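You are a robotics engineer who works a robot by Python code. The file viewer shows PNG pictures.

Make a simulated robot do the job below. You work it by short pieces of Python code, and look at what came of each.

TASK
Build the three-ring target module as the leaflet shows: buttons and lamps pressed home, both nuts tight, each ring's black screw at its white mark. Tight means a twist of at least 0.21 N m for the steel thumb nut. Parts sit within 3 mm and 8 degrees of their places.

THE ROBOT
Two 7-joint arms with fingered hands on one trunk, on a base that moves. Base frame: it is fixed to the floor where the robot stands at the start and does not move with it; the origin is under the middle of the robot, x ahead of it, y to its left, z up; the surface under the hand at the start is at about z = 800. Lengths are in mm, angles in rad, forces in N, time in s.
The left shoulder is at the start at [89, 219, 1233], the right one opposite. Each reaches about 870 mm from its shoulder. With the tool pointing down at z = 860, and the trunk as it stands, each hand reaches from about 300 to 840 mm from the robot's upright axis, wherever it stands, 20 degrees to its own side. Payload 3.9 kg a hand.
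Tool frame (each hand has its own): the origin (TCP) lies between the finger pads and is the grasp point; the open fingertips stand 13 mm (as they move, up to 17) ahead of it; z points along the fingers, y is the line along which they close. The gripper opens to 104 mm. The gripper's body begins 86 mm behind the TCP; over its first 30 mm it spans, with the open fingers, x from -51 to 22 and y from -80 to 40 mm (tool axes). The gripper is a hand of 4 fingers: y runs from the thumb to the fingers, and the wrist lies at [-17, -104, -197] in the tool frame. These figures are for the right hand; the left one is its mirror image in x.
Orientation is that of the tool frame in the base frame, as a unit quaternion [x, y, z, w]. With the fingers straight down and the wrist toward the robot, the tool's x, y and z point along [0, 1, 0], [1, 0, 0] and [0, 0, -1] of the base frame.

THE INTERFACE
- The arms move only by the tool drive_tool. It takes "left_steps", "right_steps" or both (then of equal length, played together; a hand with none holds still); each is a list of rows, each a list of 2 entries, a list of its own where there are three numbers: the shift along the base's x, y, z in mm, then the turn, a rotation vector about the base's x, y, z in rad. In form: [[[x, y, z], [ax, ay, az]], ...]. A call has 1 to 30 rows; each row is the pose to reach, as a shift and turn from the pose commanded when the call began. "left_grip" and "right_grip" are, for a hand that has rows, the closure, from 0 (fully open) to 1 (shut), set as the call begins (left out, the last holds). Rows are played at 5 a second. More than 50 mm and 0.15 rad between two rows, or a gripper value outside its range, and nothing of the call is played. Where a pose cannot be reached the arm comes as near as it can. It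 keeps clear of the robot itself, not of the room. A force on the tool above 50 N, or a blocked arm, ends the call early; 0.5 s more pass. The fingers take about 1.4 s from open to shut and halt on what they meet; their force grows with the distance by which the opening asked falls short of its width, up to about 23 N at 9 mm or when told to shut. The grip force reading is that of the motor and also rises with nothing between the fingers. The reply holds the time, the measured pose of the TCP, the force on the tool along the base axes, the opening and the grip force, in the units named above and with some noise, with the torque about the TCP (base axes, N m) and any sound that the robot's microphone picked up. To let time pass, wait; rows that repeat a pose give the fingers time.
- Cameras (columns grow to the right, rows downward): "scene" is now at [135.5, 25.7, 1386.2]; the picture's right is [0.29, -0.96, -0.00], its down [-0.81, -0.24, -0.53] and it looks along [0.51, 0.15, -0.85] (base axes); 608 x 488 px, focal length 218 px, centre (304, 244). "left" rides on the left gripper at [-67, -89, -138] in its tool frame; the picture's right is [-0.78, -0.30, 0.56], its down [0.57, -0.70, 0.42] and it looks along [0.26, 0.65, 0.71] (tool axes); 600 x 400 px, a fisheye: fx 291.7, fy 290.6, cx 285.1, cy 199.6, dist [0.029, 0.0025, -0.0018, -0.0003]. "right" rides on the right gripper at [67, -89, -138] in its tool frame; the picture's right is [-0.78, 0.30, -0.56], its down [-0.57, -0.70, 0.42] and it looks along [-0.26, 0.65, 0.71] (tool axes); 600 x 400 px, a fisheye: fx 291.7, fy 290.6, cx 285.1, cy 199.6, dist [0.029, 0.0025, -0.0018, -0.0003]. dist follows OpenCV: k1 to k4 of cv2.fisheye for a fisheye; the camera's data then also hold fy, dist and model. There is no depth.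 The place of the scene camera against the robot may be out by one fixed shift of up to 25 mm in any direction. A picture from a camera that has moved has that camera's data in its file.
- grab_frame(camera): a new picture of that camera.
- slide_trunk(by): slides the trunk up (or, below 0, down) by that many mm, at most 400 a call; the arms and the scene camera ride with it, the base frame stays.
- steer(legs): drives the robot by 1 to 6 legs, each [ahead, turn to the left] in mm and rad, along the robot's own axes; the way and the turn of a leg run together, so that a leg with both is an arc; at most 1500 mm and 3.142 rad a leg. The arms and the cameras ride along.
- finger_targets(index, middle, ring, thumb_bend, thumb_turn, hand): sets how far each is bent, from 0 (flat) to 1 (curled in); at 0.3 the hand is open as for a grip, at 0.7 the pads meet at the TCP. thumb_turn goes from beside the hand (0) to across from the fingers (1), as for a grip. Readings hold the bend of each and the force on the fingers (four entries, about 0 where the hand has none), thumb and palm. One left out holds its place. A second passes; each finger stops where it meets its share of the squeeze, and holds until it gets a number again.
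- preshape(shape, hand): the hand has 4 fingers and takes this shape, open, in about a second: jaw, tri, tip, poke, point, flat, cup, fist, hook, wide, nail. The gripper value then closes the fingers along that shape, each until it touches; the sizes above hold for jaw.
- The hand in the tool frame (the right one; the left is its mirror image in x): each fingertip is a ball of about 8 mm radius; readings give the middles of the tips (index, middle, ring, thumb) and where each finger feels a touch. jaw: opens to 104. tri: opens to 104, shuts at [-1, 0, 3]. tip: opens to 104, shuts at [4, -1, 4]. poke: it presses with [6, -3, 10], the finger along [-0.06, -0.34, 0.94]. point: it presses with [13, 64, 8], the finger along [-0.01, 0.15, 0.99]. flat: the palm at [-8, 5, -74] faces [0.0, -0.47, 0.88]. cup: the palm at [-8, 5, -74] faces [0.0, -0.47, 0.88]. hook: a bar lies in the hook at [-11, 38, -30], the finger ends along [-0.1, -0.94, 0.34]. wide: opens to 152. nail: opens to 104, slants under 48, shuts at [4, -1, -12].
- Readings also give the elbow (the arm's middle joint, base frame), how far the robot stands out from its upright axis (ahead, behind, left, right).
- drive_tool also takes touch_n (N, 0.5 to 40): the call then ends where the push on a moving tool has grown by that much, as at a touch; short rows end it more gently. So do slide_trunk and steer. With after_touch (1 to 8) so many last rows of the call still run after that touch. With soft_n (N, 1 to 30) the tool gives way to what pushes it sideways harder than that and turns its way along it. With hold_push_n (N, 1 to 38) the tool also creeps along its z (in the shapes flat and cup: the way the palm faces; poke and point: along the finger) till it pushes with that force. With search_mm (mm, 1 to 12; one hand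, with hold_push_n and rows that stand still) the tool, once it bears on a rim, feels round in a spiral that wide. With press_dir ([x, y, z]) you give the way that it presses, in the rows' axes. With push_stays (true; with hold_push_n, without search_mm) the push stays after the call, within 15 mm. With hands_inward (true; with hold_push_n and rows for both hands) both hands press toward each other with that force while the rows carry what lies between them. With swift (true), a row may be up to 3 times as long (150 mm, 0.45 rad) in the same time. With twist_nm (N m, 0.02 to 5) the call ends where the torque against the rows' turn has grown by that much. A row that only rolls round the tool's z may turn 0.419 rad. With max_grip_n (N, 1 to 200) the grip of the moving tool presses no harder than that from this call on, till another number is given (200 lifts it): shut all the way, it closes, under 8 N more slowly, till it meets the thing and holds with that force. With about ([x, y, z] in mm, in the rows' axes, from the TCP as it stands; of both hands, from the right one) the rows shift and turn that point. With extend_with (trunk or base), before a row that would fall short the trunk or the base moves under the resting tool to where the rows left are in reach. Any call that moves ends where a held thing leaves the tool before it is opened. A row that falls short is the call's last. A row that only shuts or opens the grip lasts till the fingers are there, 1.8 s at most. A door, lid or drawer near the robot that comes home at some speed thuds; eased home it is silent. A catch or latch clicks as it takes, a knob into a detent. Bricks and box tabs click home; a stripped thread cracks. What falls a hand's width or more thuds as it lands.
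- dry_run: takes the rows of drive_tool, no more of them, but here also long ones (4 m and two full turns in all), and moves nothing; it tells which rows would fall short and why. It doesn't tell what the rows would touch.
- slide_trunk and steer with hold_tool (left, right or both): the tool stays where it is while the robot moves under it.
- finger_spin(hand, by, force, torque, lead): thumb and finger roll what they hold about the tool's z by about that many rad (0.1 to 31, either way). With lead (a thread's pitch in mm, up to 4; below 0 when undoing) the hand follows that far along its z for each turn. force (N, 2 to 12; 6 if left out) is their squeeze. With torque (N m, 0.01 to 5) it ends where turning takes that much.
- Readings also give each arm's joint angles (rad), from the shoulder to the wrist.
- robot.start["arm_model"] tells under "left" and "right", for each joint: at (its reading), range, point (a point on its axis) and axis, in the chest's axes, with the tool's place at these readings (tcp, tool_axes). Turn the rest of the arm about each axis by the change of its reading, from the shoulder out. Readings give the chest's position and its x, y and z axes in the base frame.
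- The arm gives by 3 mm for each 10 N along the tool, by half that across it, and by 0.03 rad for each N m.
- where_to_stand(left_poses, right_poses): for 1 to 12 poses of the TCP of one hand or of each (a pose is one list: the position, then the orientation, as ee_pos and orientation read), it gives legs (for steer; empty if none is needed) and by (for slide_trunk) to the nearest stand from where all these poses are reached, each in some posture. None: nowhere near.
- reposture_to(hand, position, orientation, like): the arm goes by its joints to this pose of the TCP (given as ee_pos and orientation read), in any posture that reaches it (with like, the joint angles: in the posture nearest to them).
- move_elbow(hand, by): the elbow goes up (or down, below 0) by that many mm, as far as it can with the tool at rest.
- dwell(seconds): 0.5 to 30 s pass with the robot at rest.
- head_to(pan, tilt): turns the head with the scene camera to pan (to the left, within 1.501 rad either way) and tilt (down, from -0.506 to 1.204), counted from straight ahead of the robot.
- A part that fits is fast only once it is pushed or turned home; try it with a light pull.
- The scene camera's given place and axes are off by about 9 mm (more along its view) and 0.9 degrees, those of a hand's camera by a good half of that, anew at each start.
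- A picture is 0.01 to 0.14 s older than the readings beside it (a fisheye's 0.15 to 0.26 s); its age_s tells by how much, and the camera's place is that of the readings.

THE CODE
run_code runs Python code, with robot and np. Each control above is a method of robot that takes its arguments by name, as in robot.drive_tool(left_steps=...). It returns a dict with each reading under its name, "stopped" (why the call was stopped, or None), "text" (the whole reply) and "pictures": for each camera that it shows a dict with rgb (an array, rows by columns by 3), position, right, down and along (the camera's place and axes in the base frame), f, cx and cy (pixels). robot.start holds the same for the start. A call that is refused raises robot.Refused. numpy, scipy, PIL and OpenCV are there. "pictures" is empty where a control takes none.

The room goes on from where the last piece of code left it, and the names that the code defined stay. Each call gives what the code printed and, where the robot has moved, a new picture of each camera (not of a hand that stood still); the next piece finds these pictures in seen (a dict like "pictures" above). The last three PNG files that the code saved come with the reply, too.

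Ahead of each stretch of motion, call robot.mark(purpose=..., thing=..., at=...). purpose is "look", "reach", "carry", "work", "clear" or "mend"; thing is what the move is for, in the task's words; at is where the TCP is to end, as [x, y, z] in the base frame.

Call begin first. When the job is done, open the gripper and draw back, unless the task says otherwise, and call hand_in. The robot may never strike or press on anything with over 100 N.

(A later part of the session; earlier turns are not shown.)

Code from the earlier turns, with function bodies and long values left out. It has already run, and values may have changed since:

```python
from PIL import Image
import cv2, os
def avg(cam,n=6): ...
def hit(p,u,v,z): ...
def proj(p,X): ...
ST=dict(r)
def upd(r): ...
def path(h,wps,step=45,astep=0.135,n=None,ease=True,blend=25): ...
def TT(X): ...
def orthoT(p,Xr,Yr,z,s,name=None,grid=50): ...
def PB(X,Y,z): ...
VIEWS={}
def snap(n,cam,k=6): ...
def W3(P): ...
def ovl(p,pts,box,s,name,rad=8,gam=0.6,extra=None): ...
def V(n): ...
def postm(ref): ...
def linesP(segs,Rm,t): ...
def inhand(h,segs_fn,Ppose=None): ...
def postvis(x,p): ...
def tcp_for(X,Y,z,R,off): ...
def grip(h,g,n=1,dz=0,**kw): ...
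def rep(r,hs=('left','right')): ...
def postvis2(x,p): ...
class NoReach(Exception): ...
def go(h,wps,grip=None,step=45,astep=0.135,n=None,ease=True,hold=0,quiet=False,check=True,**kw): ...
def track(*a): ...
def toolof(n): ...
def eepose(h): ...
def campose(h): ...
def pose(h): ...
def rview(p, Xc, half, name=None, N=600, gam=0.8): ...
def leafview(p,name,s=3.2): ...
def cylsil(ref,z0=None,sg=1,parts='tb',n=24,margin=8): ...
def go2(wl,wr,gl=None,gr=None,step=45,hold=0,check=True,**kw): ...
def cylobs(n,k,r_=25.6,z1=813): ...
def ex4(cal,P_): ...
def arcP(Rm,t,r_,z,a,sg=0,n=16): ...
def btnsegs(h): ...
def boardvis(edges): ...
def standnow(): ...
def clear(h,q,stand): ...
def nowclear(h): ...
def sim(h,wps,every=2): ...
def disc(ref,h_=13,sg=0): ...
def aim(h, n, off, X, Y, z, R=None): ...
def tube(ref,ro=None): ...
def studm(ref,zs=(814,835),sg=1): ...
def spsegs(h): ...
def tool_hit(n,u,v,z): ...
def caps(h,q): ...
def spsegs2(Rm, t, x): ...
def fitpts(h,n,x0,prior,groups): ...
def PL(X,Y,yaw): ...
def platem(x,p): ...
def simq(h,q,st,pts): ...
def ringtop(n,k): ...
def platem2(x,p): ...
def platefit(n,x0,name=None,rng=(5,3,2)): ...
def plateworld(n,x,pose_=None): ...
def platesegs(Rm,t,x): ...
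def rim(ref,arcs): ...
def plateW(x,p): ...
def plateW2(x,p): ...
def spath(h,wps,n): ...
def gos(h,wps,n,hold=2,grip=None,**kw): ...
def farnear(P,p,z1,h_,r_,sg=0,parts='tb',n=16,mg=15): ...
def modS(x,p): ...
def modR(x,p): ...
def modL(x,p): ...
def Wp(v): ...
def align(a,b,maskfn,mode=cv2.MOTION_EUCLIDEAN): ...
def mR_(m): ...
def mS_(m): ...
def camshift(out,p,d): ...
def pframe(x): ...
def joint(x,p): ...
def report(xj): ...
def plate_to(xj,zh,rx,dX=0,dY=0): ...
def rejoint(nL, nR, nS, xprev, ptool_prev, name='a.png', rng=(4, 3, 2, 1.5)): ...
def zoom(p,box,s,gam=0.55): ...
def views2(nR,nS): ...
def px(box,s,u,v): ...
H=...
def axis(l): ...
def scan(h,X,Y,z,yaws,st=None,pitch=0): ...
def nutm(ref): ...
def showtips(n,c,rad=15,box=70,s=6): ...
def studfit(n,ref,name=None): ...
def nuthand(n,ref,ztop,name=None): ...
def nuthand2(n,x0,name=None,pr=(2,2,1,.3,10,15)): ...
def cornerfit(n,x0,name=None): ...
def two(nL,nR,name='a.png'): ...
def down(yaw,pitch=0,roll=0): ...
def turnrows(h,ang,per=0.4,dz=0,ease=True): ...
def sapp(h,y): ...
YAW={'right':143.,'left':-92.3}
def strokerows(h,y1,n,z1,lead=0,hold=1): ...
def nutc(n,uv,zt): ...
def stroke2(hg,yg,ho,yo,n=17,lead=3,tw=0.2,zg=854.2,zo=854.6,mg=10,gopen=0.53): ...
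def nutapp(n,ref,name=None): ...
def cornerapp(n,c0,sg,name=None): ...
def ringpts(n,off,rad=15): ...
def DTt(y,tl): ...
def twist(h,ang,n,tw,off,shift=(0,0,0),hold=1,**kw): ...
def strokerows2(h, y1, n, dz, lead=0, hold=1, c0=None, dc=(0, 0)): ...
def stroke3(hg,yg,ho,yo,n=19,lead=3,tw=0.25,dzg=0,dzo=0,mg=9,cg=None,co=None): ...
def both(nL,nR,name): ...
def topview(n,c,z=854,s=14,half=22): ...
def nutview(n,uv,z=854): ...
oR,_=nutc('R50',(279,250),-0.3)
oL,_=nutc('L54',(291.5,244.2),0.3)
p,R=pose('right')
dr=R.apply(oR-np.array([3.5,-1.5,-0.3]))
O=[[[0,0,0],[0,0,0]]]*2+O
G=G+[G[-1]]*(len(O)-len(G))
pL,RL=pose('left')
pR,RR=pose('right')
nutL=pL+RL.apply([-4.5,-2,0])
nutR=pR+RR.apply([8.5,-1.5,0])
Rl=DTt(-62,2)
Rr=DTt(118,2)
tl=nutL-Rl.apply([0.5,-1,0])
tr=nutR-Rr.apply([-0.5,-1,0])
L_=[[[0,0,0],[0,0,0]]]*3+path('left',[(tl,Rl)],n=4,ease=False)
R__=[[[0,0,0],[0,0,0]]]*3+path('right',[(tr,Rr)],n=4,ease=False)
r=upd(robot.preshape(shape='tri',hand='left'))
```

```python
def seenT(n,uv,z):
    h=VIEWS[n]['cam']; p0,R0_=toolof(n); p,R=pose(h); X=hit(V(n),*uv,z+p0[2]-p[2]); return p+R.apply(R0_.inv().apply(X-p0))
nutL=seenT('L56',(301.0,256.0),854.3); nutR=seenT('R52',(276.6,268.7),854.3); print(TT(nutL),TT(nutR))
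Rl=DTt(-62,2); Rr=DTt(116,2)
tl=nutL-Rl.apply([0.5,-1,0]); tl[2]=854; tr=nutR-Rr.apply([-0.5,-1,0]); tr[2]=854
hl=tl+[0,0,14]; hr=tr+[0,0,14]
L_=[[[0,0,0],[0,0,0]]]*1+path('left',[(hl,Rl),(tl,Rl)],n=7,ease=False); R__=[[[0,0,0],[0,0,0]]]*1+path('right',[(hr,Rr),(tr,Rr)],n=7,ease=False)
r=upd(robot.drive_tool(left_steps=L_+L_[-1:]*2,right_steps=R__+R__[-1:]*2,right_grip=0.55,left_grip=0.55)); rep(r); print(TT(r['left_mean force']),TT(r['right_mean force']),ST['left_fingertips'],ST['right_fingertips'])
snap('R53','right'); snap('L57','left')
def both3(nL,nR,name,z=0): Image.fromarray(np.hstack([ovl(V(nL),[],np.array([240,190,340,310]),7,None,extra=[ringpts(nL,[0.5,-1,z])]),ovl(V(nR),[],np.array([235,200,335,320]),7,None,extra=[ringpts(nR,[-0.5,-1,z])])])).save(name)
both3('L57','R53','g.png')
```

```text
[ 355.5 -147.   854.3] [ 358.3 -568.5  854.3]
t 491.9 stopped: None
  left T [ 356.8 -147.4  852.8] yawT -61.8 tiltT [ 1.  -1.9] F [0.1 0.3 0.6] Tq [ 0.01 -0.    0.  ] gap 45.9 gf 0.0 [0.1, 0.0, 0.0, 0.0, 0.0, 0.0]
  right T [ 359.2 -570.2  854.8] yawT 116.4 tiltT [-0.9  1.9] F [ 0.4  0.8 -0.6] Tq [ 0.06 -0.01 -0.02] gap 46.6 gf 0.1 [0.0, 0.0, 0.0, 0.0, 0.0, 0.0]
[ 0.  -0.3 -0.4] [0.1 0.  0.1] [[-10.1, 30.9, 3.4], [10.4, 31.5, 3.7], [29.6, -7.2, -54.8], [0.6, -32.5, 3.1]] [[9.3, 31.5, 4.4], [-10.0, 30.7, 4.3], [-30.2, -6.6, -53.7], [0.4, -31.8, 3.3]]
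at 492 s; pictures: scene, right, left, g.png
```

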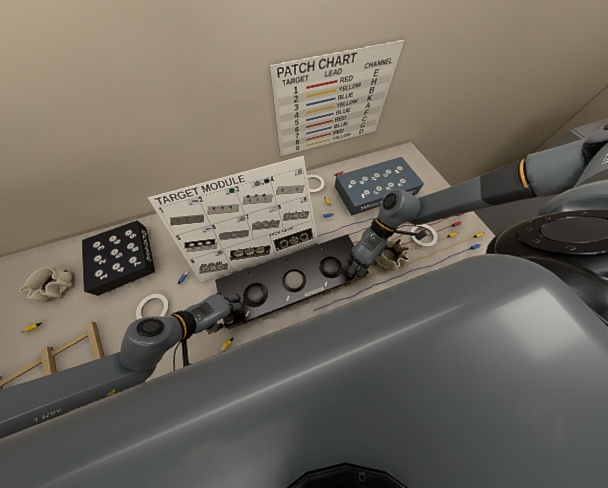

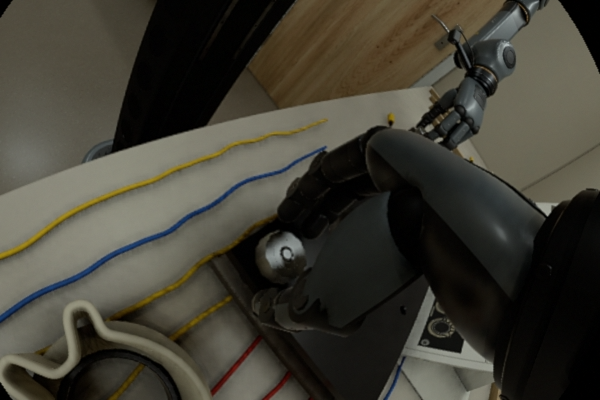

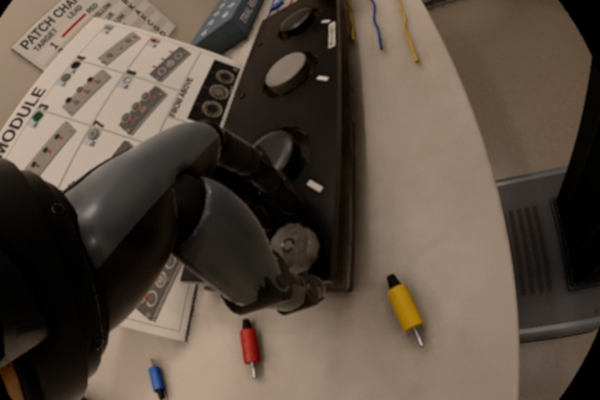

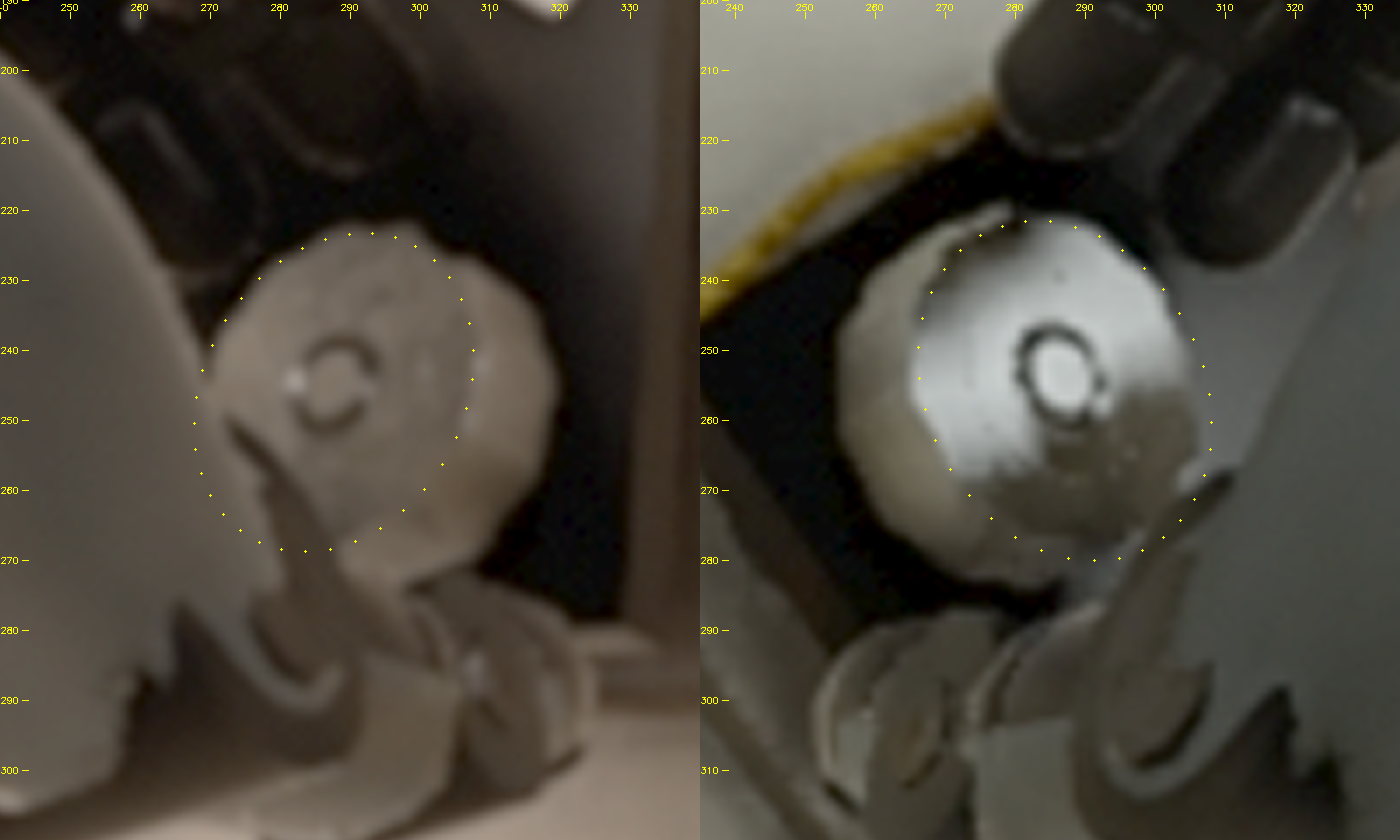

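```python
robot.mark(purpose='work',thing='left thumb nut',at=pose('left')[0].round().tolist())
r=upd(robot.drive_tool(left_steps=[[[0,0,0],[0,0,0]]]*6,left_grip=1,max_grip_n=22)); rep(r,('left',)); print(TT(r['left_mean force']),ST['left_fingertips'],r.get('left_touch'))
snap('L58','left')
r=twist('left',20,10,0.3,[0.5,-1,0],hold=2); print(r.get('left_mean force'))
snap('L59','left')
Image.fromarray(np.hstack([nutview('L57',(287.5,245)),nutview('L58',(287.5,245)),nutview('L59',(287.5,245))])).save('h.png')
```

```text
t 494.1 stopped: None
  left T [ 356.  -147.   852.4] yawT -61.7 tiltT [ 1.  -1.9] F [-1.3  1.9  0.2] Tq [ 0.04 -0.02  0.08] gap 18.9 gf 22.0 [9.4, 8.8, 0.1, 0.0, 19.2, 0.0]
[-0.4  0.7  0.3] [[-7.3, 15.7, 2.7], [10.3, 13.9, 3.4], [29.9, -6.5, -62.2], [-0.2, -19.2, 1.9]] [[-7.8, 12.7, 2.8], [8.6, 11.7, 5.7], None, [-0.3, -15.6, 2.4]]
t 499.2 stopped: None
  left T [ 358.9 -146.8  853.1] yawT -81.3 tiltT [ 0.1 -1.9] F [ 5.3  2.3 -0.1] Tq [0.03 0.07 0.17] gap 17.5 gf 22.0 [12.9, 11.0, 0.0, 0.0, 19.2, 0.1]
  wall 11.5 s for 5.1 [[-8.4, 14.7, 4.2], [7.8, 10.7, 6.8], None, [1.3, -16.2, 2.2]] [-8.4, 16.7, 3.6] [0.9, -18.3, 1.8]
[4.17, 3.73, 0.05]
L57 [ 354.9 -145.3  854. ]
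L58 [ 354.2 -145.8  854. ]
L59 [ 357.2 -144.5  854. ]
at 499 s; pictures: scene, left, h.png
```

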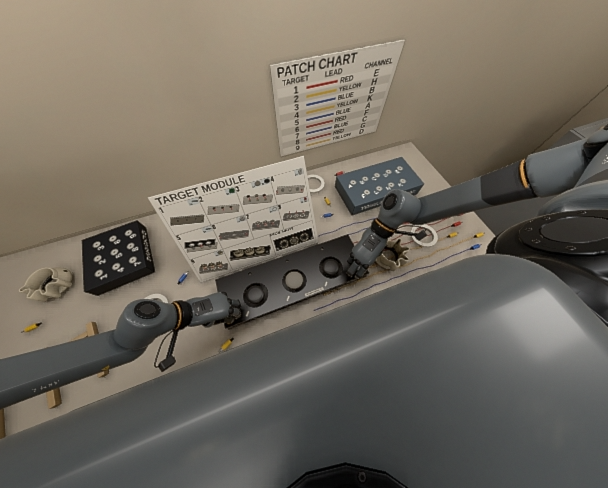

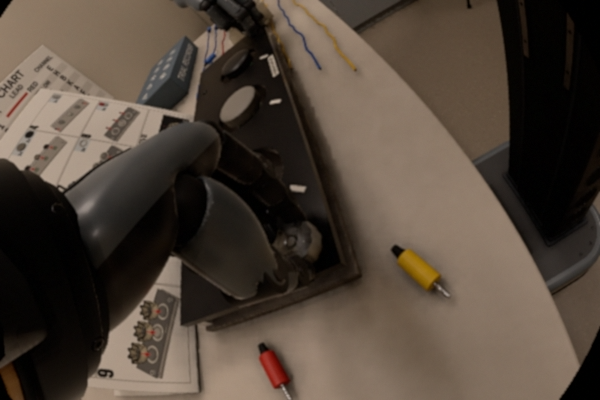

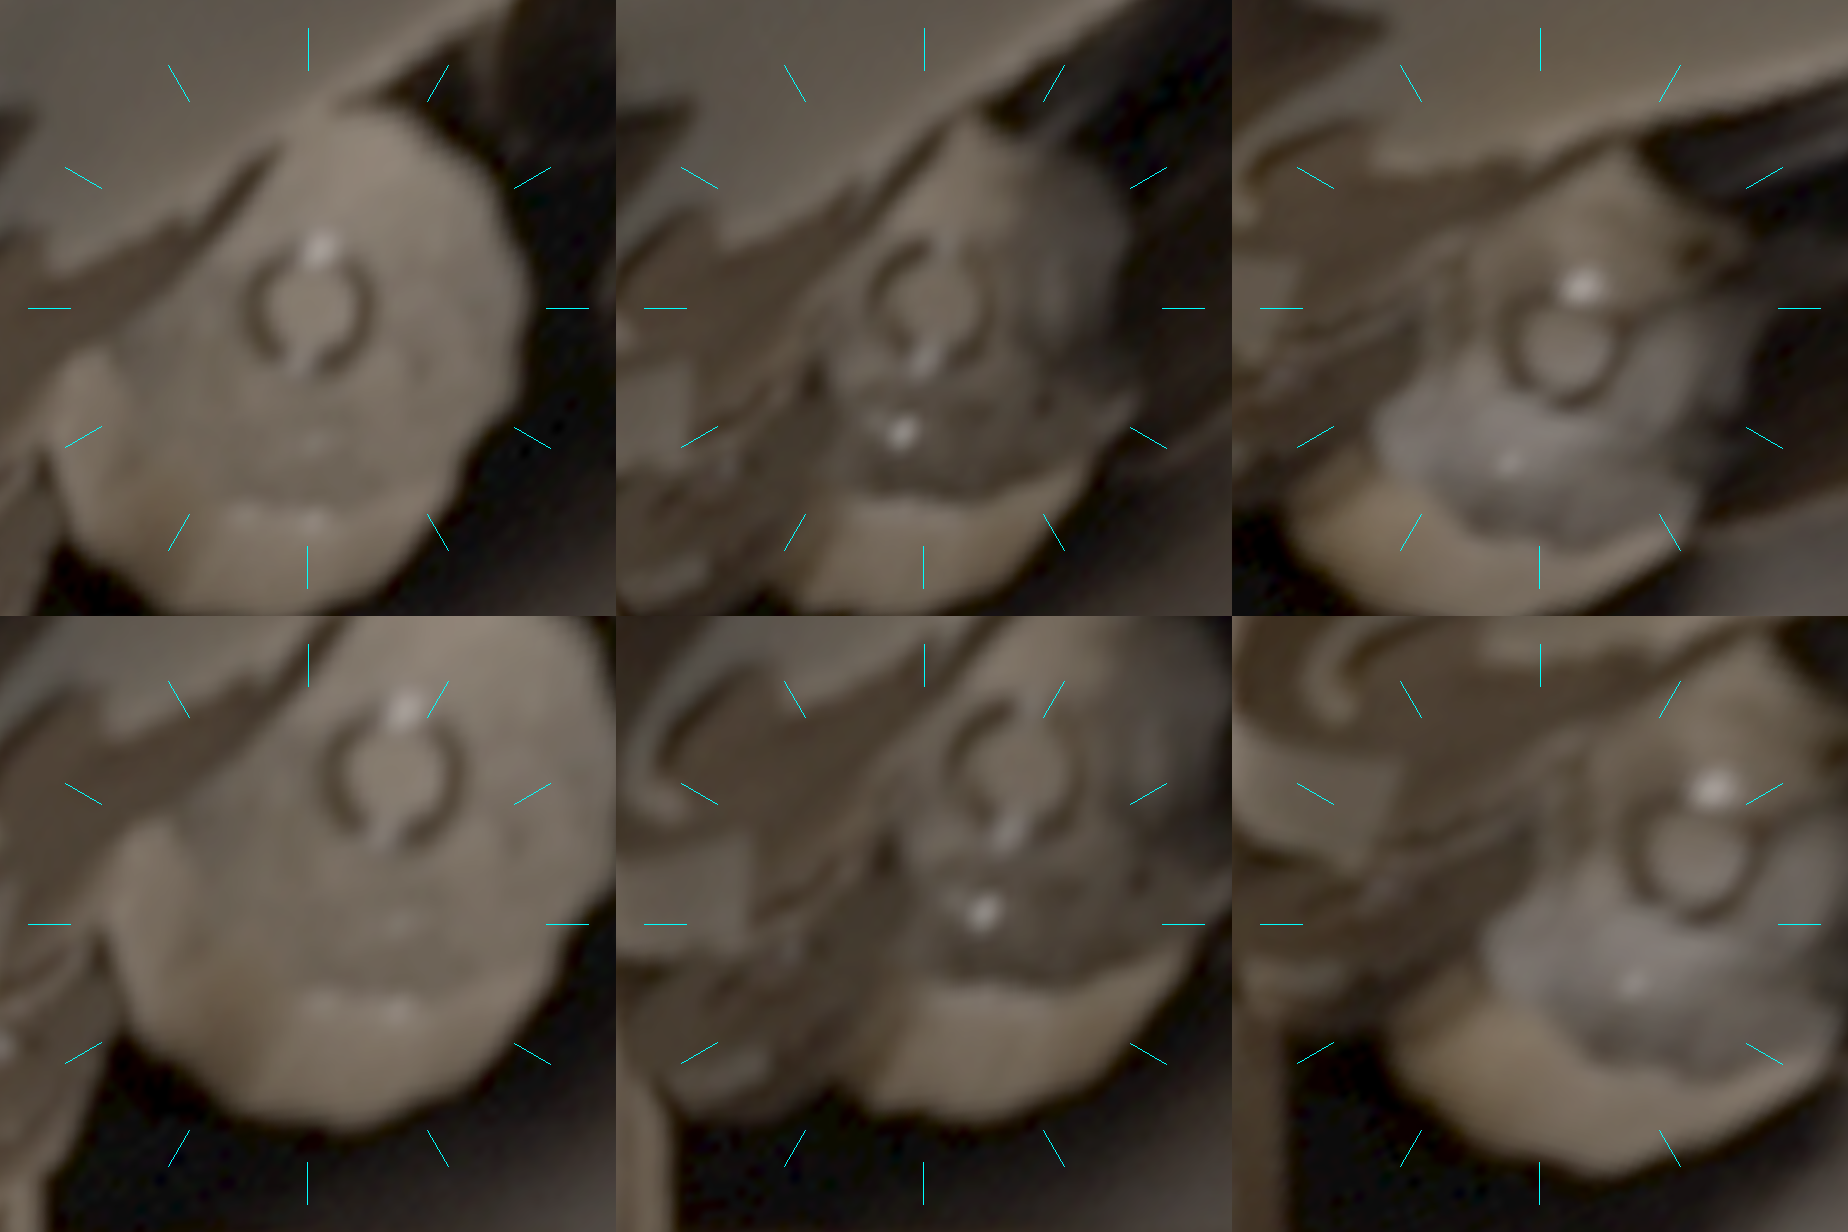

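```python
r=upd(robot.dwell(seconds=0.5)); rep(r,('left',))
r=twist('left',35,5,0.25,[-1,-1,0],hold=0,shift=PB(0.8,0.3,0))
snap('L60','left')
print(nutc('L60',(291,243),-1))
Image.fromarray(np.hstack([nutview('L59',(291.5,243.5)),nutview('L60',(291,243))])).save('a.png')
```

```text
t 499.7 stopped: None
  left T [ 358.9 -146.7  853.1] yawT -81.3 tiltT [ 0.1 -1.9] F [5.7 2.  0.3] Tq [0.06 0.04 0.16] gap 17.7 gf 22.1 [12.9, 10.4, 0.1, 0.0, 19.6, 0.0]
t 501.6 stopped: None
  left T [ 359.9 -149.7  852.6] yawT -116.6 tiltT [-1.2 -1.9] F [ 7.4 -2.6  0.1] Tq [-0.    0.06  0.13] gap 12.8 gf 22.3 [13.8, 7.6, 0.1, 0.1, 16.6, 0.0]
  wall 4.7 s for 1.9 [[-7.5, 15.8, 5.0], [6.7, 6.6, 8.6], None, [1.2, -12.1, 0.7]] [-8.5, 17.1, 4.4] [3.0, -14.6, 0.5]
(array([-3.2, -1.9, -1. ]), array([ 358.1, -146.5,  853.4]))
L59 [ 354.2 -144.3  854. ]
L60 [ 358.  -145.9  854. ]
at 502 s; pictures: scene, left, a.png
```

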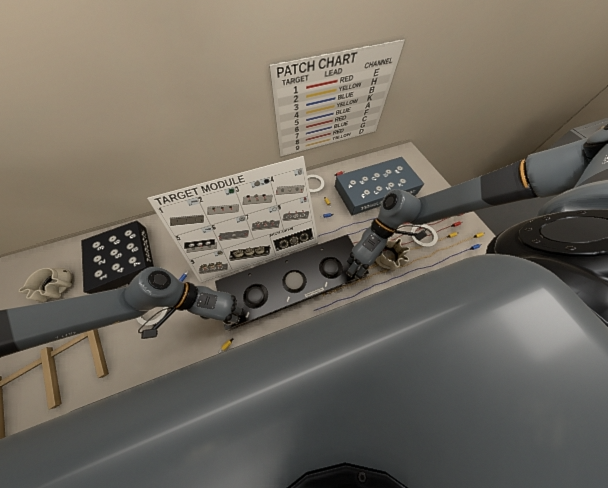

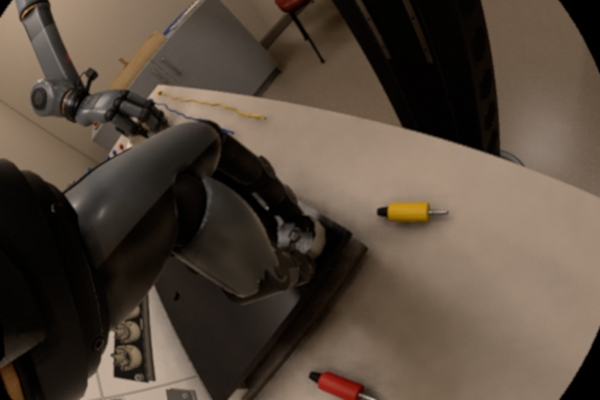

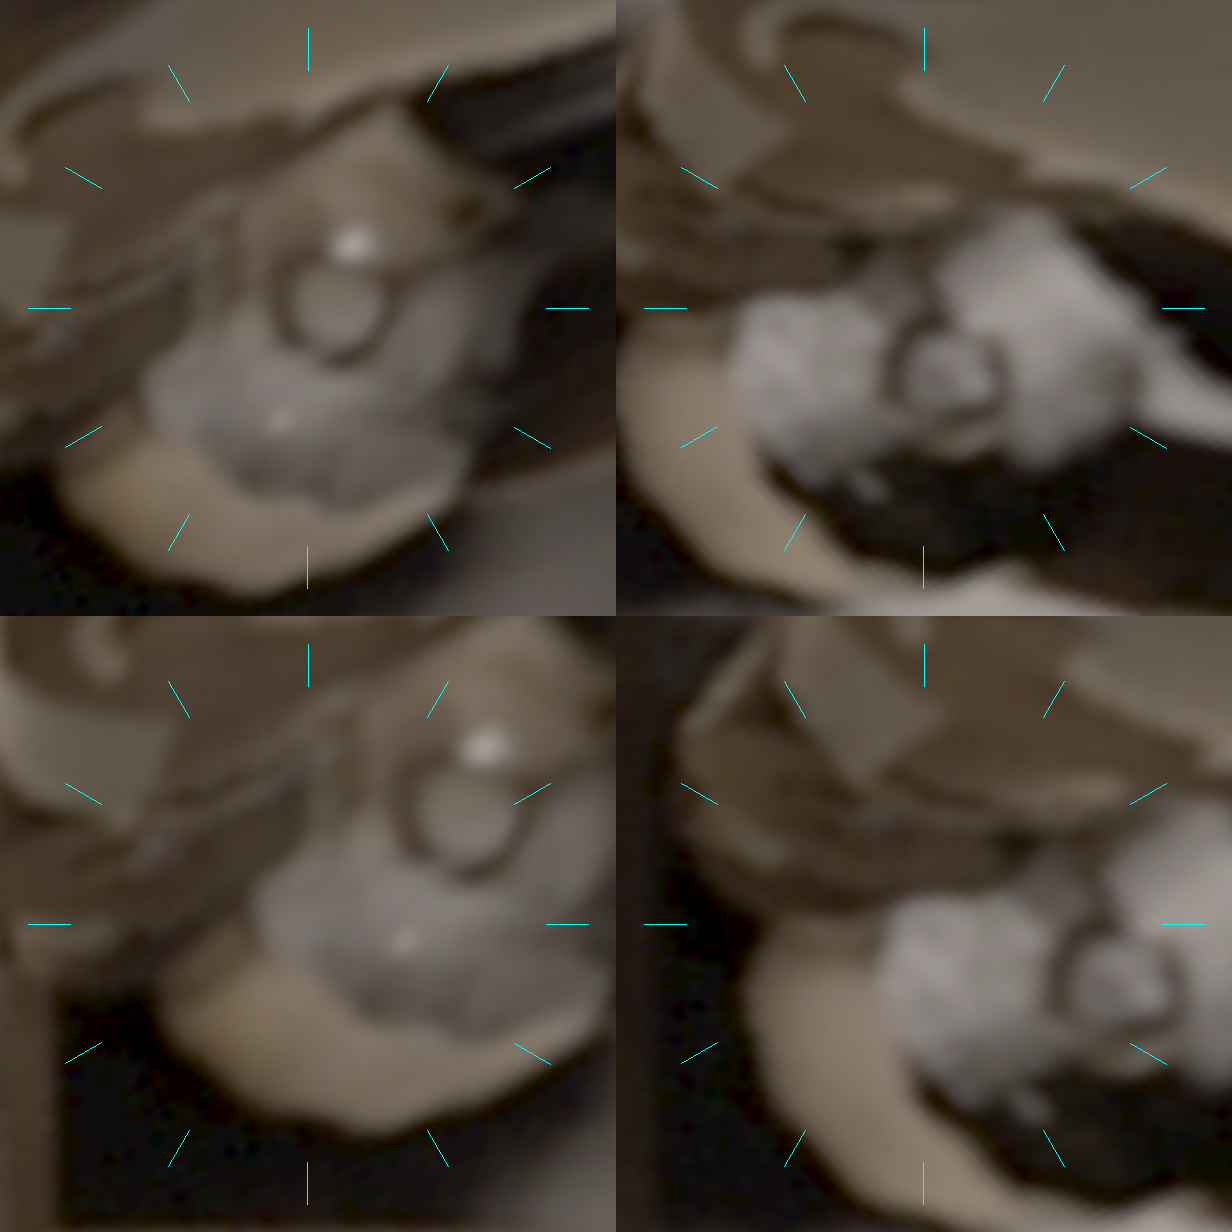

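```python
r=upd(robot.drive_tool(left_steps=[[[0,0,0],[0,0,0]]]*3,right_steps=[[[0,0,-1.2],[0,0,0]]]*3,left_grip=0.55)); rep(r)
snap('L61','left'); snap('R54','right')
robot.mark(purpose='work',thing='right thumb nut',at=pose('right')[0].round().tolist())
r=upd(robot.drive_tool(right_steps=[[[0,0,0],[0,0,0]]]*6,right_grip=1,max_grip_n=22)); rep(r,('right',)); print(TT(r['right_mean force']),ST['right_fingertips'],r.get('right_touch'))
snap('R55','right')
for i in range(3):
    F=np.array(ST['right_ft_force']); sh=np.r_[-0.15*F[:2]*(np.linalg.norm(F[:2])>2),0]*0
    r=twist('right',15,3,0.35,[-0.5,-1,0],hold=1); snap('R%d'%(56+i),'right'); print(ST['right_fingertips'][1])
    if r['stopped'] or ST['right_torque'][2]>0.3: break
ns=['R54']+['R%d'%(56+k) for k in range(i+1)]
Image.fromarray(np.hstack([ovl(V(n),[],np.array([245,215,325,295]),6,None) for n in ns])).save('b.png')
Image.fromarray(ovl(V('L61'),[],np.array([245,200,335,290]),8,None)).save('c.png')
```

```text
t 503.9 stopped: None
  left T [ 359.9 -148.8  852.3] yawT -117.1 tiltT [-1.1 -2. ] F [-1.  -0.2  0.1] Tq [ 0.03 -0.01 -0.02] gap 47.2 gf 0.2 [0.0, 0.0, 0.0, 0.0, 0.0, 0.0]
  right T [ 358.5 -569.3  853.8] yawT 116.1 tiltT [-1.   1.9] F [0.8 0.2 0.8] Tq [ 0.01 -0.   -0.03] gap 46.6 gf 0.0 [0.1, 0.0, 0.1, 0.0, 0.0, 0.1]
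t 506.3 stopped: None
  right T [ 358.8 -569.4  854. ] yawT 116.1 tiltT [-1.   1.9] F [ 2.1 -1.2  0.9] Tq [-0.06 -0.02  0.  ] gap 21.6 gf 21.4 [9.9, 9.7, 0.0, 0.0, 20.5, 0.0]
[ 0.4 -0.2  0. ] [[8.3, 19.4, 4.3], [-11.0, 17.0, 3.8], [-29.4, -6.4, -62.9], [-1.3, -20.6, 3.4]] [[7.5, 13.3, 3.4], [-7.7, 13.9, 4.1], None, [0.6, -16.0, 2.5]]
t 507.2 stopped: None
  right T [ 359.  -569.6  853.4] yawT 101.5 tiltT [-0.7  2. ] F [ 0.2 -2.2  0. ] Tq [-0.01  0.01  0.19] gap 20.4 gf 21.3 [12.3, 8.8, 0.0, 0.1, 22.0, 0.1]
  wall 3.1 s for 0.9 [[6.8, 14.2, 2.8], [-7.4, 11.7, 4.7], None, [-2.0, -16.1, 3.4]] [7.7, 18.7, 2.4] [-3.7, -20.3, 2.6]
[-11.0, 17.0, 3.8]
t 508.1 stopped: None
  right T [ 359.9 -570.   854.3] yawT 86.8 tiltT [-0.2  1.9] F [ 3.7 -1.3 -0.5] Tq [0.   0.   0.31] gap 20.0 gf 22.2 [13.5, 9.3, 0.0, 0.0, 23.2, 0.0]
  wall 3.9 s for 0.9 [[6.5, 14.1, 2.7], [-7.7, 12.4, 3.2], None, [-1.5, -15.8, 3.8]] [7.9, 19.0, 4.1] [-2.5, -21.2, 2.4]
[-11.2, 15.7, 4.3]
at 508 s; pictures: scene, right, left, b.png, c.png
```

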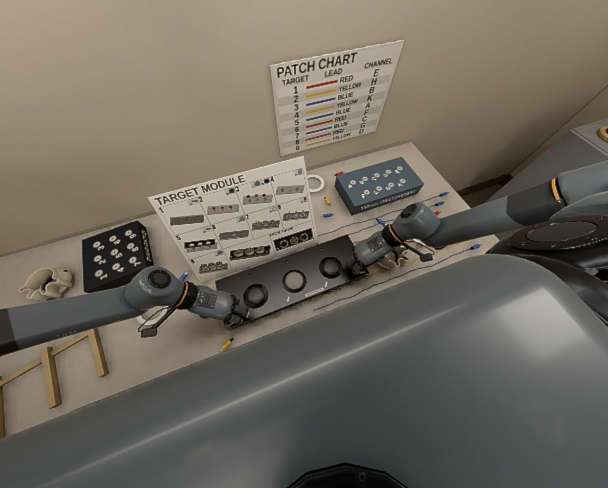

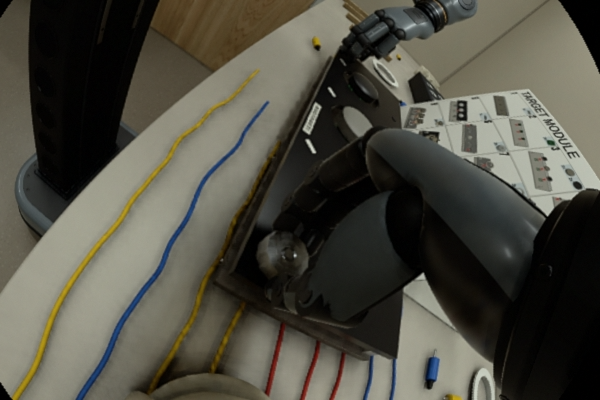

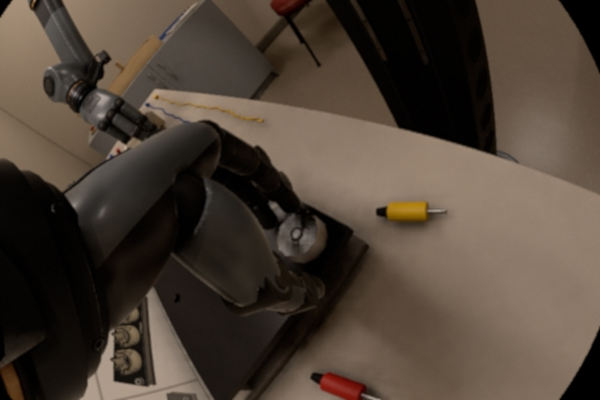

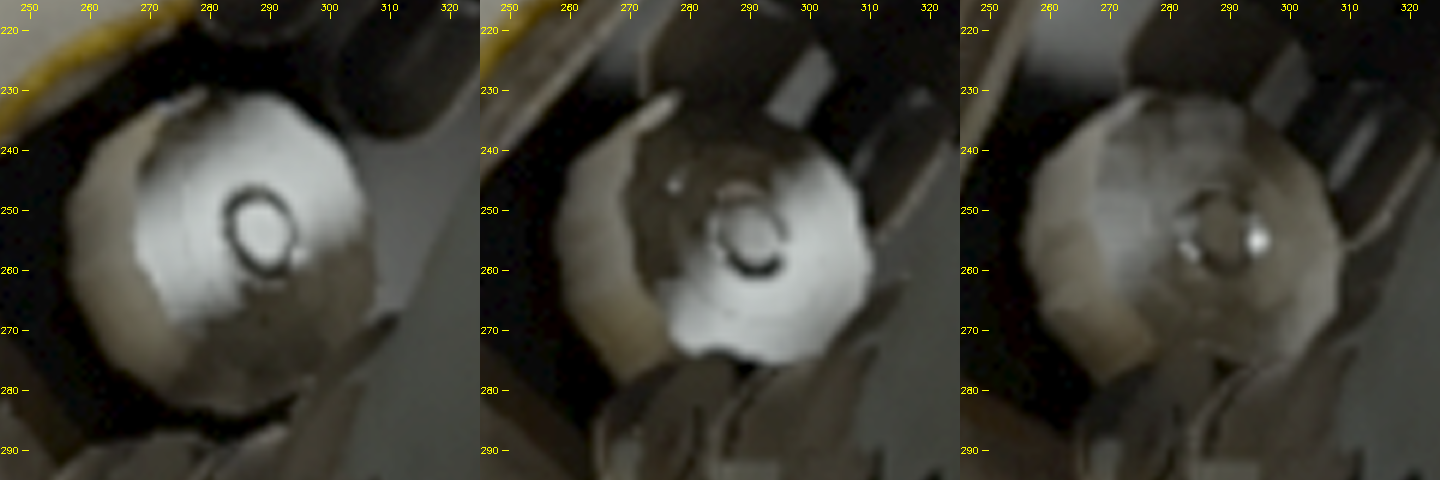

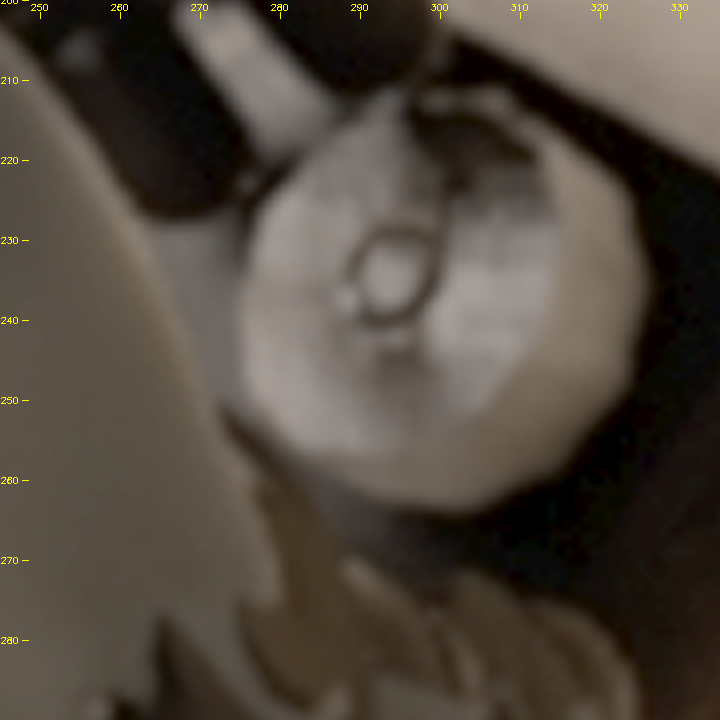

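```python
r=upd(robot.dwell(seconds=0.5)); rep(r,('right',))
nutL=seenT('L61',(294.3,234.5),854.3); print(TT(nutL))
wl=[]
for y in(-110,-85,-66):
    Rl=DTt(y,2); tl=nutL-Rl.apply([0.5,-1,0]); tl[2]=853.4; wl.append((tl,Rl))
L_=path('left',wl,n=9,ease=False); L_+=L_[-1:]*2
R__=[[[0,0,0],[0,0,0]]]*4+[[[0,0,z],[0,0,0]] for z in(4,12,22,30,34,34,34)]
robot.mark(purpose='work',thing='left thumb nut',at=tl.round().tolist())
r=upd(robot.drive_tool(left_steps=L_,right_steps=R__,right_grip=0.55)); rep(r)
snap('L62','left'); snap('R58','right')
Image.fromarray(ovl(V('L62'),[],np.array([240,190,340,310]),7,None,extra=[ringpts('L62',[0.5,-1,-1])])).save('d.png')
```

```text
t 508.6 stopped: None
  right T [ 359.9 -570.1  854.3] yawT 86.7 tiltT [-0.1  1.9] F [ 2.2 -1.3  1.4] Tq [-0.01 -0.01  0.32] gap 20.0 gf 21.9 [13.5, 8.9, 0.0, 0.1, 21.8, 0.1]
[ 352.8 -146.4  854.3]
t 511.7 stopped: None
  left T [ 348.6 -147.1  855. ] yawT -65.9 tiltT [ 0.6 -1.7] F [-0.6  0.2  0.4] Tq [-0.02 -0.02 -0.02] gap 46.9 gf 0.2 [0.0, 0.1, 0.0, 0.0, 0.0, 0.1]
  right T [ 357.9 -568.7  889.2] yawT 86.2 tiltT [-0.2  2. ] F [-0.7  0.2  0.3] Tq [-0.    0.02  0.02] gap 47.1 gf 0.0 [0.0, 0.0, 0.0, 0.1, 0.1, 0.0]
at 512 s; pictures: scene, right, left, d.png
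```

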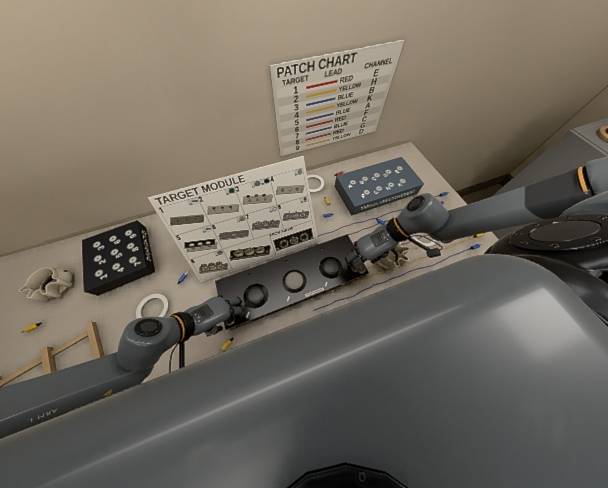

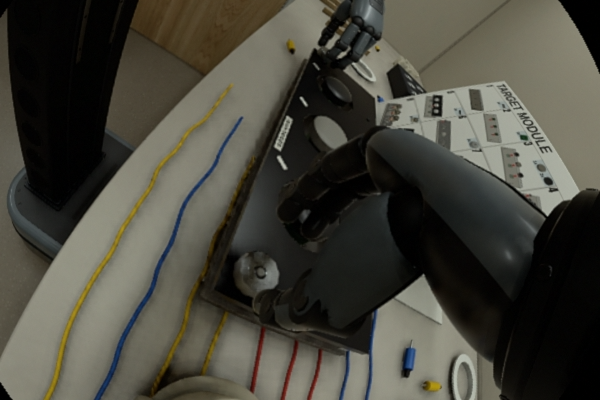

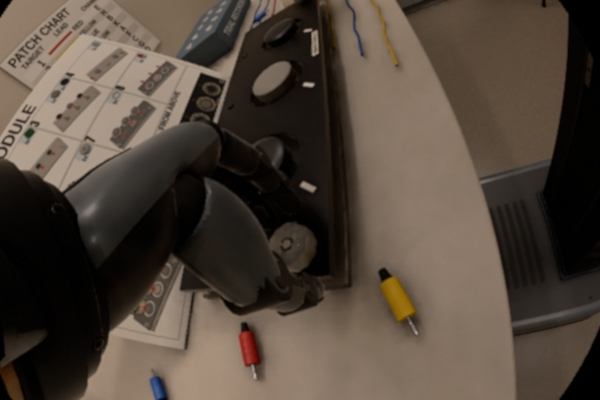

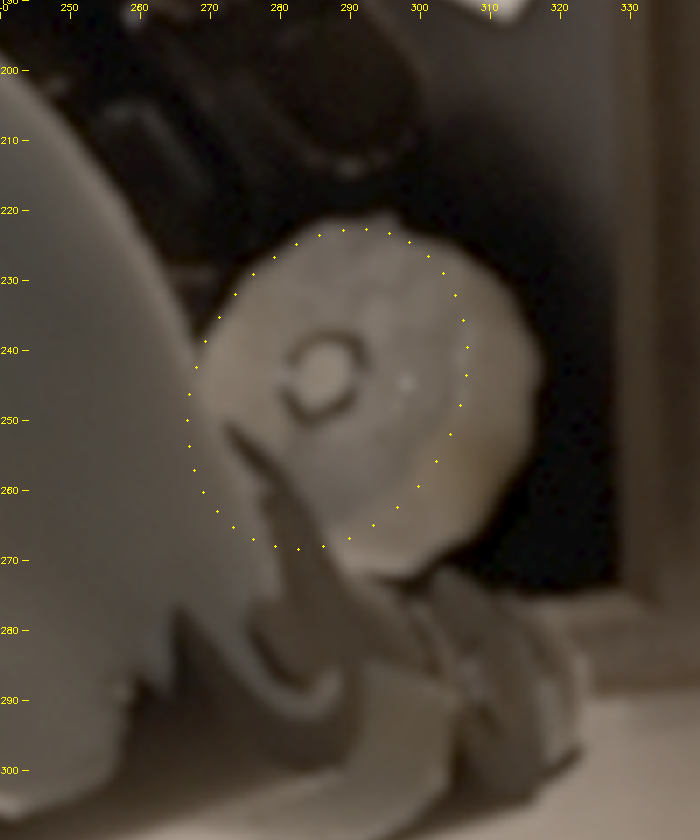

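```python
p,R=pose('left'); d=R.apply([0,1.0,0]); d[2]=-1.3
r=upd(robot.drive_tool(left_steps=[[d.round(2).tolist(),[0,0,0]]]*6,left_grip=1,max_grip_n=22)); rep(r,('left',)); print(TT(r['left_mean force']),ST['left_fingertips'],r.get('left_touch'))
ims=[ovl(avg('left',4),[],np.array([250,205,330,285]),5,None)]
for i in range(4):
    r=twist('left',12,3,0.35,[0.5,-1,0],hold=1,shift=PB(-0.8,0,0) if i==0 else (0,0,0)); ims.append(ovl(avg('left',4),[],np.array([250,205,330,285]),5,None)); print(ST['left_fingertips'][1])
    if r['stopped'] or ST['left_torque'][2]>0.28 or np.linalg.norm(ST['left_ft_force'][:2])>4.5: break
Image.fromarray(np.hstack(ims)).save('e.png')
```

```text
t 513.9 stopped: None
  left T [ 348.1 -147.5  853.8] yawT -66.1 tiltT [ 0.7 -1.7] F [-1.8 -1.8  0.2] Tq [-0.05  0.01  0.  ] gap 24.1 gf 15.3 [6.7, 7.5, 0.0, 0.0, 12.6, 0.1]
[-0.3 -0.6 -0.1] [[-7.7, 18.6, 3.6], [11.0, 19.8, 3.7], [30.7, -7.1, -62.5], [0.6, -21.6, 1.8]] [[-5.0, 14.0, 3.6], [10.5, 15.4, 4.1], None, [0.9, -14.9, 3.4]]
t 515.0 stopped: None
  left T [ 348.4 -146.2  854. ] yawT -77.6 tiltT [ 0.6 -1.8] F [ 2.  -0.4 -0.1] Tq [ 0.02 -0.02  0.26] gap 21.6 gf 22.3 [8.9, 14.4, 0.1, 0.1, 20.8, 0.0]
  wall 4.2 s for 1.1 [[-5.8, 13.0, 3.8], [8.9, 14.8, 4.2], None, [-1.7, -15.4, 3.5]] [-7.7, 18.6, 3.6] [-3.0, -20.1, 1.9]
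[10.8, 19.1, 3.3]
t 516.2 stopped: None
  left T [ 347.8 -146.   853.5] yawT -89.2 tiltT [ 0.1 -2. ] F [-2.3  2.1  1. ] Tq [ 0.01 -0.03  0.34] gap 21.7 gf 21.8 [8.8, 16.0, 0.0, 0.0, 25.5, 0.1]
  wall 4.3 s for 1.2 [[-6.3, 12.8, 4.6], [8.2, 14.8, 3.5], None, [-1.2, -14.8, 3.3]] [-8.4, 16.9, 3.6] [-3.0, -20.1, 1.9]
[10.8, 19.1, 3.3]
at 516 s; pictures: scene, left, e.png
```

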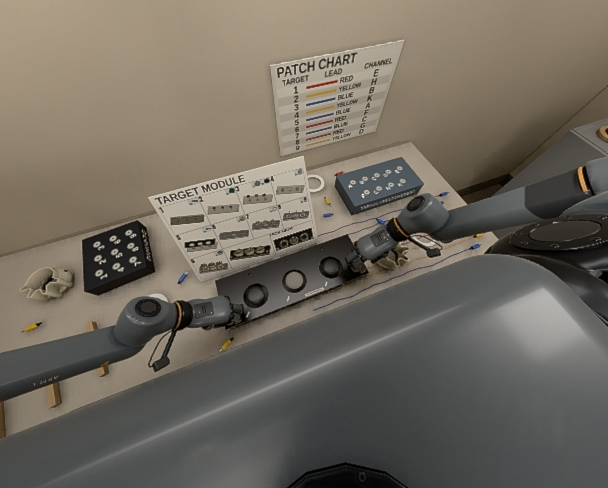

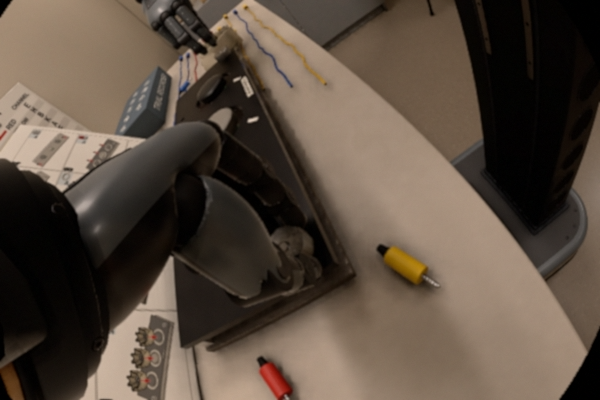

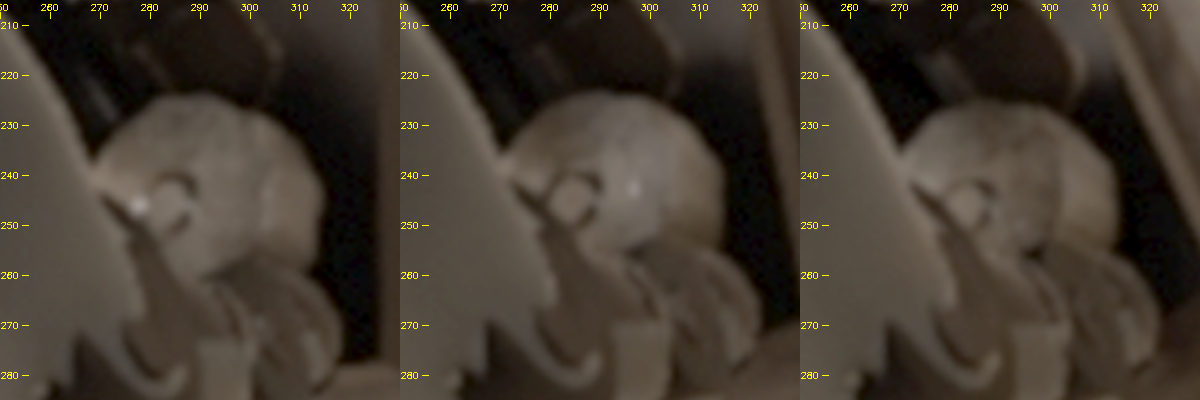

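```python
r=upd(robot.dwell(seconds=0.5)); rep(r,('left',))
robot.mark(purpose='clear',thing='left thumb nut',at=(pose('left')[0]+[0,0,34]).round().tolist())
r=upd(robot.drive_tool(left_steps=[[[0,0,0],[0,0,0]]]*3+[[[0,0,z],[0,0,0]] for z in(4,12,22,30,34,34)],left_grip=0.5)); rep(r)
snap('L63','left'); snap('S22','scene')
print([k for k in VIEWS])
```

```text
t 516.7 stopped: None
  left T [ 347.8 -146.   853.5] yawT -89.2 tiltT [ 0.1 -2. ] F [-1.1  1.3  0.7] Tq [-0.04 -0.02  0.37] gap 21.9 gf 22.3 [8.8, 16.4, 0.0, 0.0, 25.9, 0.0]
t 519.9 stopped: None
  left T [ 347.3 -146.7  888.4] yawT -89.8 tiltT [ 0.1 -2. ] F [ 0.1 -0.7 -0.2] Tq [ 0.   -0.02 -0.01] gap 51.9 gf 0.1 [0.0, 0.0, 0.0, 0.0, 0.0, 0.0]
  right T [ 357.7 -568.5  889.3] yawT 86.1 tiltT [-0.3  2. ] F [0.7 0.3 1. ] Tq [ 0.   -0.03 -0.01] gap 47.1 gf 0.1 [0.1, 0.0, 0.1, 0.0, 0.0, 0.1]
['S0', 'S1', 'S3', 'L0', 'L1', 'L2', 'R0', 'S4', 'L3', 'R1', 'R2', 'R3', 'R4', 'R5', 'R6', 'R7', 'S7', 'R8', 'R9', 'R10', 'L4', 'R11', 'L5', 'R12', 'L6', 'L7', 'R13', 'L8', 'R14', 'L9', 'R15', 'L10', 'S8', 'L11', 'L12', 'L13', 'L14', 'R16', 'L15', 'L16', 'S9', 'L17', 'L18', 'L19', 'L20', 'R17', 'S10', 'L21', 'S11', 'R18', 'L22', 'L23', 'L24', 'L25', 'L26', 'L27', 'R19', 'S12', 'L28', 'R20', 'S13', 'L29', 'R21', 'S14', 'L30', 'R22', 'S15', 'L31', 'R23', 'S16', 'R24', 'S17', 'L32', 'L33', 'R25', 'S18', 'L34', 'R26', 'L35', 'R27', 'L36', 'R28', 'S19', 'R29', 'L37', 'R30', 'L38', 'R31', 'L39', 'R32', 'L40', 'R33', 'L41', 'R34', 'S20', 'L42', 'R35', 'R36', 'L43', 'R37', 'L44', 'R38', 'L45', 'R39', 'L46', 'R40', 'R41', 'L47', 'R42', 'R43', 'L48', 'R44', 'L49', 'S21', 'R45', 'L50', 'R46', 'L51', 'R47', 'R48', 'L52', 'R49', 'L53', 'L54', 'R50', 'R51', 'L55', 'R52', 'L56', 'R53', 'L57', 'L58', 'L59', 'L60', 'L61', 'R54', 'R55', 'R56', 'R57',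 'L62', 'R58', 'L63', 'S22']
at 520 s; pictures: scene, left
```

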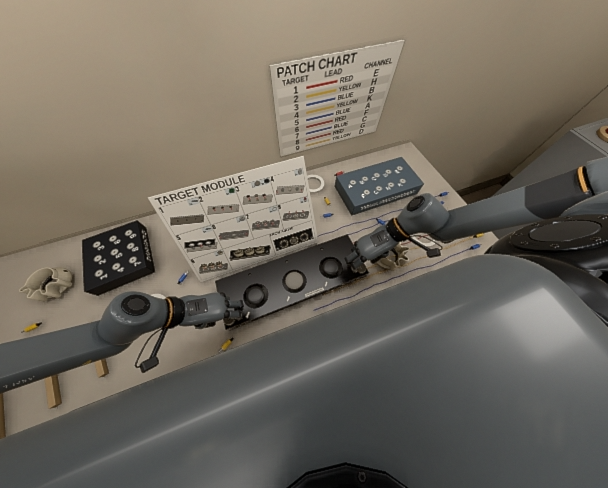

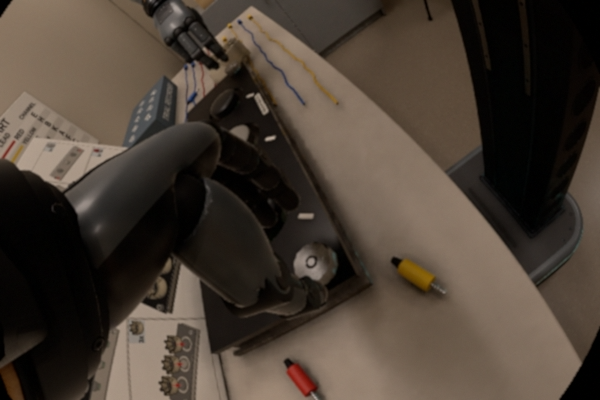

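```python
def leafcrop(n,u,v,s=7,gam=.8):
    p=V(n); o=np.array([662,-72,1060.]); eu=np.array([2.5,-420,0])/420; ev=np.array([-151,0,-258.])/299
    U,Vv=np.meshgrid(np.arange(*u,1/s),np.arange(*v,1/s)); P=W3(o+U[...,None]*eu+Vv[...,None]*ev); uv=proj(p,P).astype(np.float32)
    return np.clip((cv2.remap(p['rgb'],uv[...,0],uv[...,1],cv2.INTER_CUBIC)/255.)**gam*255,0,255).astype(np.uint8)
# best view for each panel
o=np.array([662,-72,1060.]); eu=np.array([2.5,-420,0])/420; ev=np.array([-151,0,-258.])/299
for nm,(u,v) in dict(p7=(260,160),p8=(365,160),p9=(55,250),done=(190,250),above=(340,250)).items():
    sc=[]
    for n in VIEWS:
        if n[0]=='S': continue
        p=V(n); P=W3(np.array([o+u*eu+v*ev,o+(u+10)*eu+v*ev,o+u*eu+(v+10)*ev])); d=P[0]-p['position']
        if d@p['along']<=0 or TT(p['position'])[0]>TT(P[0])[0]: continue
        uv=proj(p,P); 
        if not(20<uv[0,0]<580 and 15<uv[0,1]<385): continue
        sc.append((round(float(np.linalg.svd(np.array([uv[1]-uv[0],uv[2]-uv[0]]))[1][1])/10,2),n,uv[0].round().tolist()))
    print(nm,sorted(sc)[::-1][:8])
Image.fromarray(leafcrop('L32',(205,420),(105,300),6)).save('a.png')
Image.fromarray(leafcrop('R25',(205,420),(105,300),6)).save('b.png')
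```

```text
p7 [(1.07, 'R8', [496.0, 318.0]), (1.06, 'L27', [206.0, 133.0]), (1.04, 'L6', [73.0, 292.0]), (1.04, 'L5', [85.0, 293.0]), (1.04, 'L32', [200.0, 131.0]), (1.04, 'L31', [201.0, 130.0]), (1.03, 'L30', [207.0, 136.0]), (1.03, 'L29', [208.0, 139.0])]
p8 [(1.19, 'L27', [300.0, 54.0]), (1.16, 'L32', [293.0, 51.0]), (1.16, 'L31', [294.0, 51.0]), (1.15, 'L30', [299.0, 58.0]), (1.15, 'L29', [298.0, 59.0]), (1.15, 'L28', [298.0, 59.0]), (0.99, 'R10', [493.0, 291.0]), (0.97, 'R15', [488.0, 260.0])]
p9 [(1.01, 'L42', [153.0, 368.0]), (1.0, 'L41', [153.0, 367.0]), (1.0, 'L40', [154.0, 367.0]), (0.97, 'L59', [144.0, 333.0]), (0.97, 'L4', [529.0, 137.0]), (0.97, 'L39', [160.0, 368.0]), (0.96, 'L38', [161.0, 367.0]), (0.95, 'L46', [145.0, 299.0])]
done [(1.2, 'R6', [407.0, 377.0]), (1.12, 'R5', [390.0, 381.0]), (1.07, 'L5', [174.0, 385.0]), (0.92, 'L9', [180.0, 268.0]), (0.89, 'L35', [82.0, 332.0]), (0.89, 'L34', [84.0, 335.0]), (0.86, 'L32', [209.0, 251.0]), (0.86, 'L31', [209.0, 250.0])]
above [(1.21, 'L32', [337.0, 155.0]), (1.21, 'L31', [337.0, 155.0]), (1.17, 'L30', [342.0, 160.0]), (1.17, 'L29', [343.0, 161.0]), (1.17, 'L28', [343.0, 161.0]), (1.15, 'L27', [342.0, 158.0]), (0.89, 'L6', [178.0, 232.0]), (0.87, 'R15', [396.0, 248.0])]
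at 520 s; pictures: a.png, b.png
```

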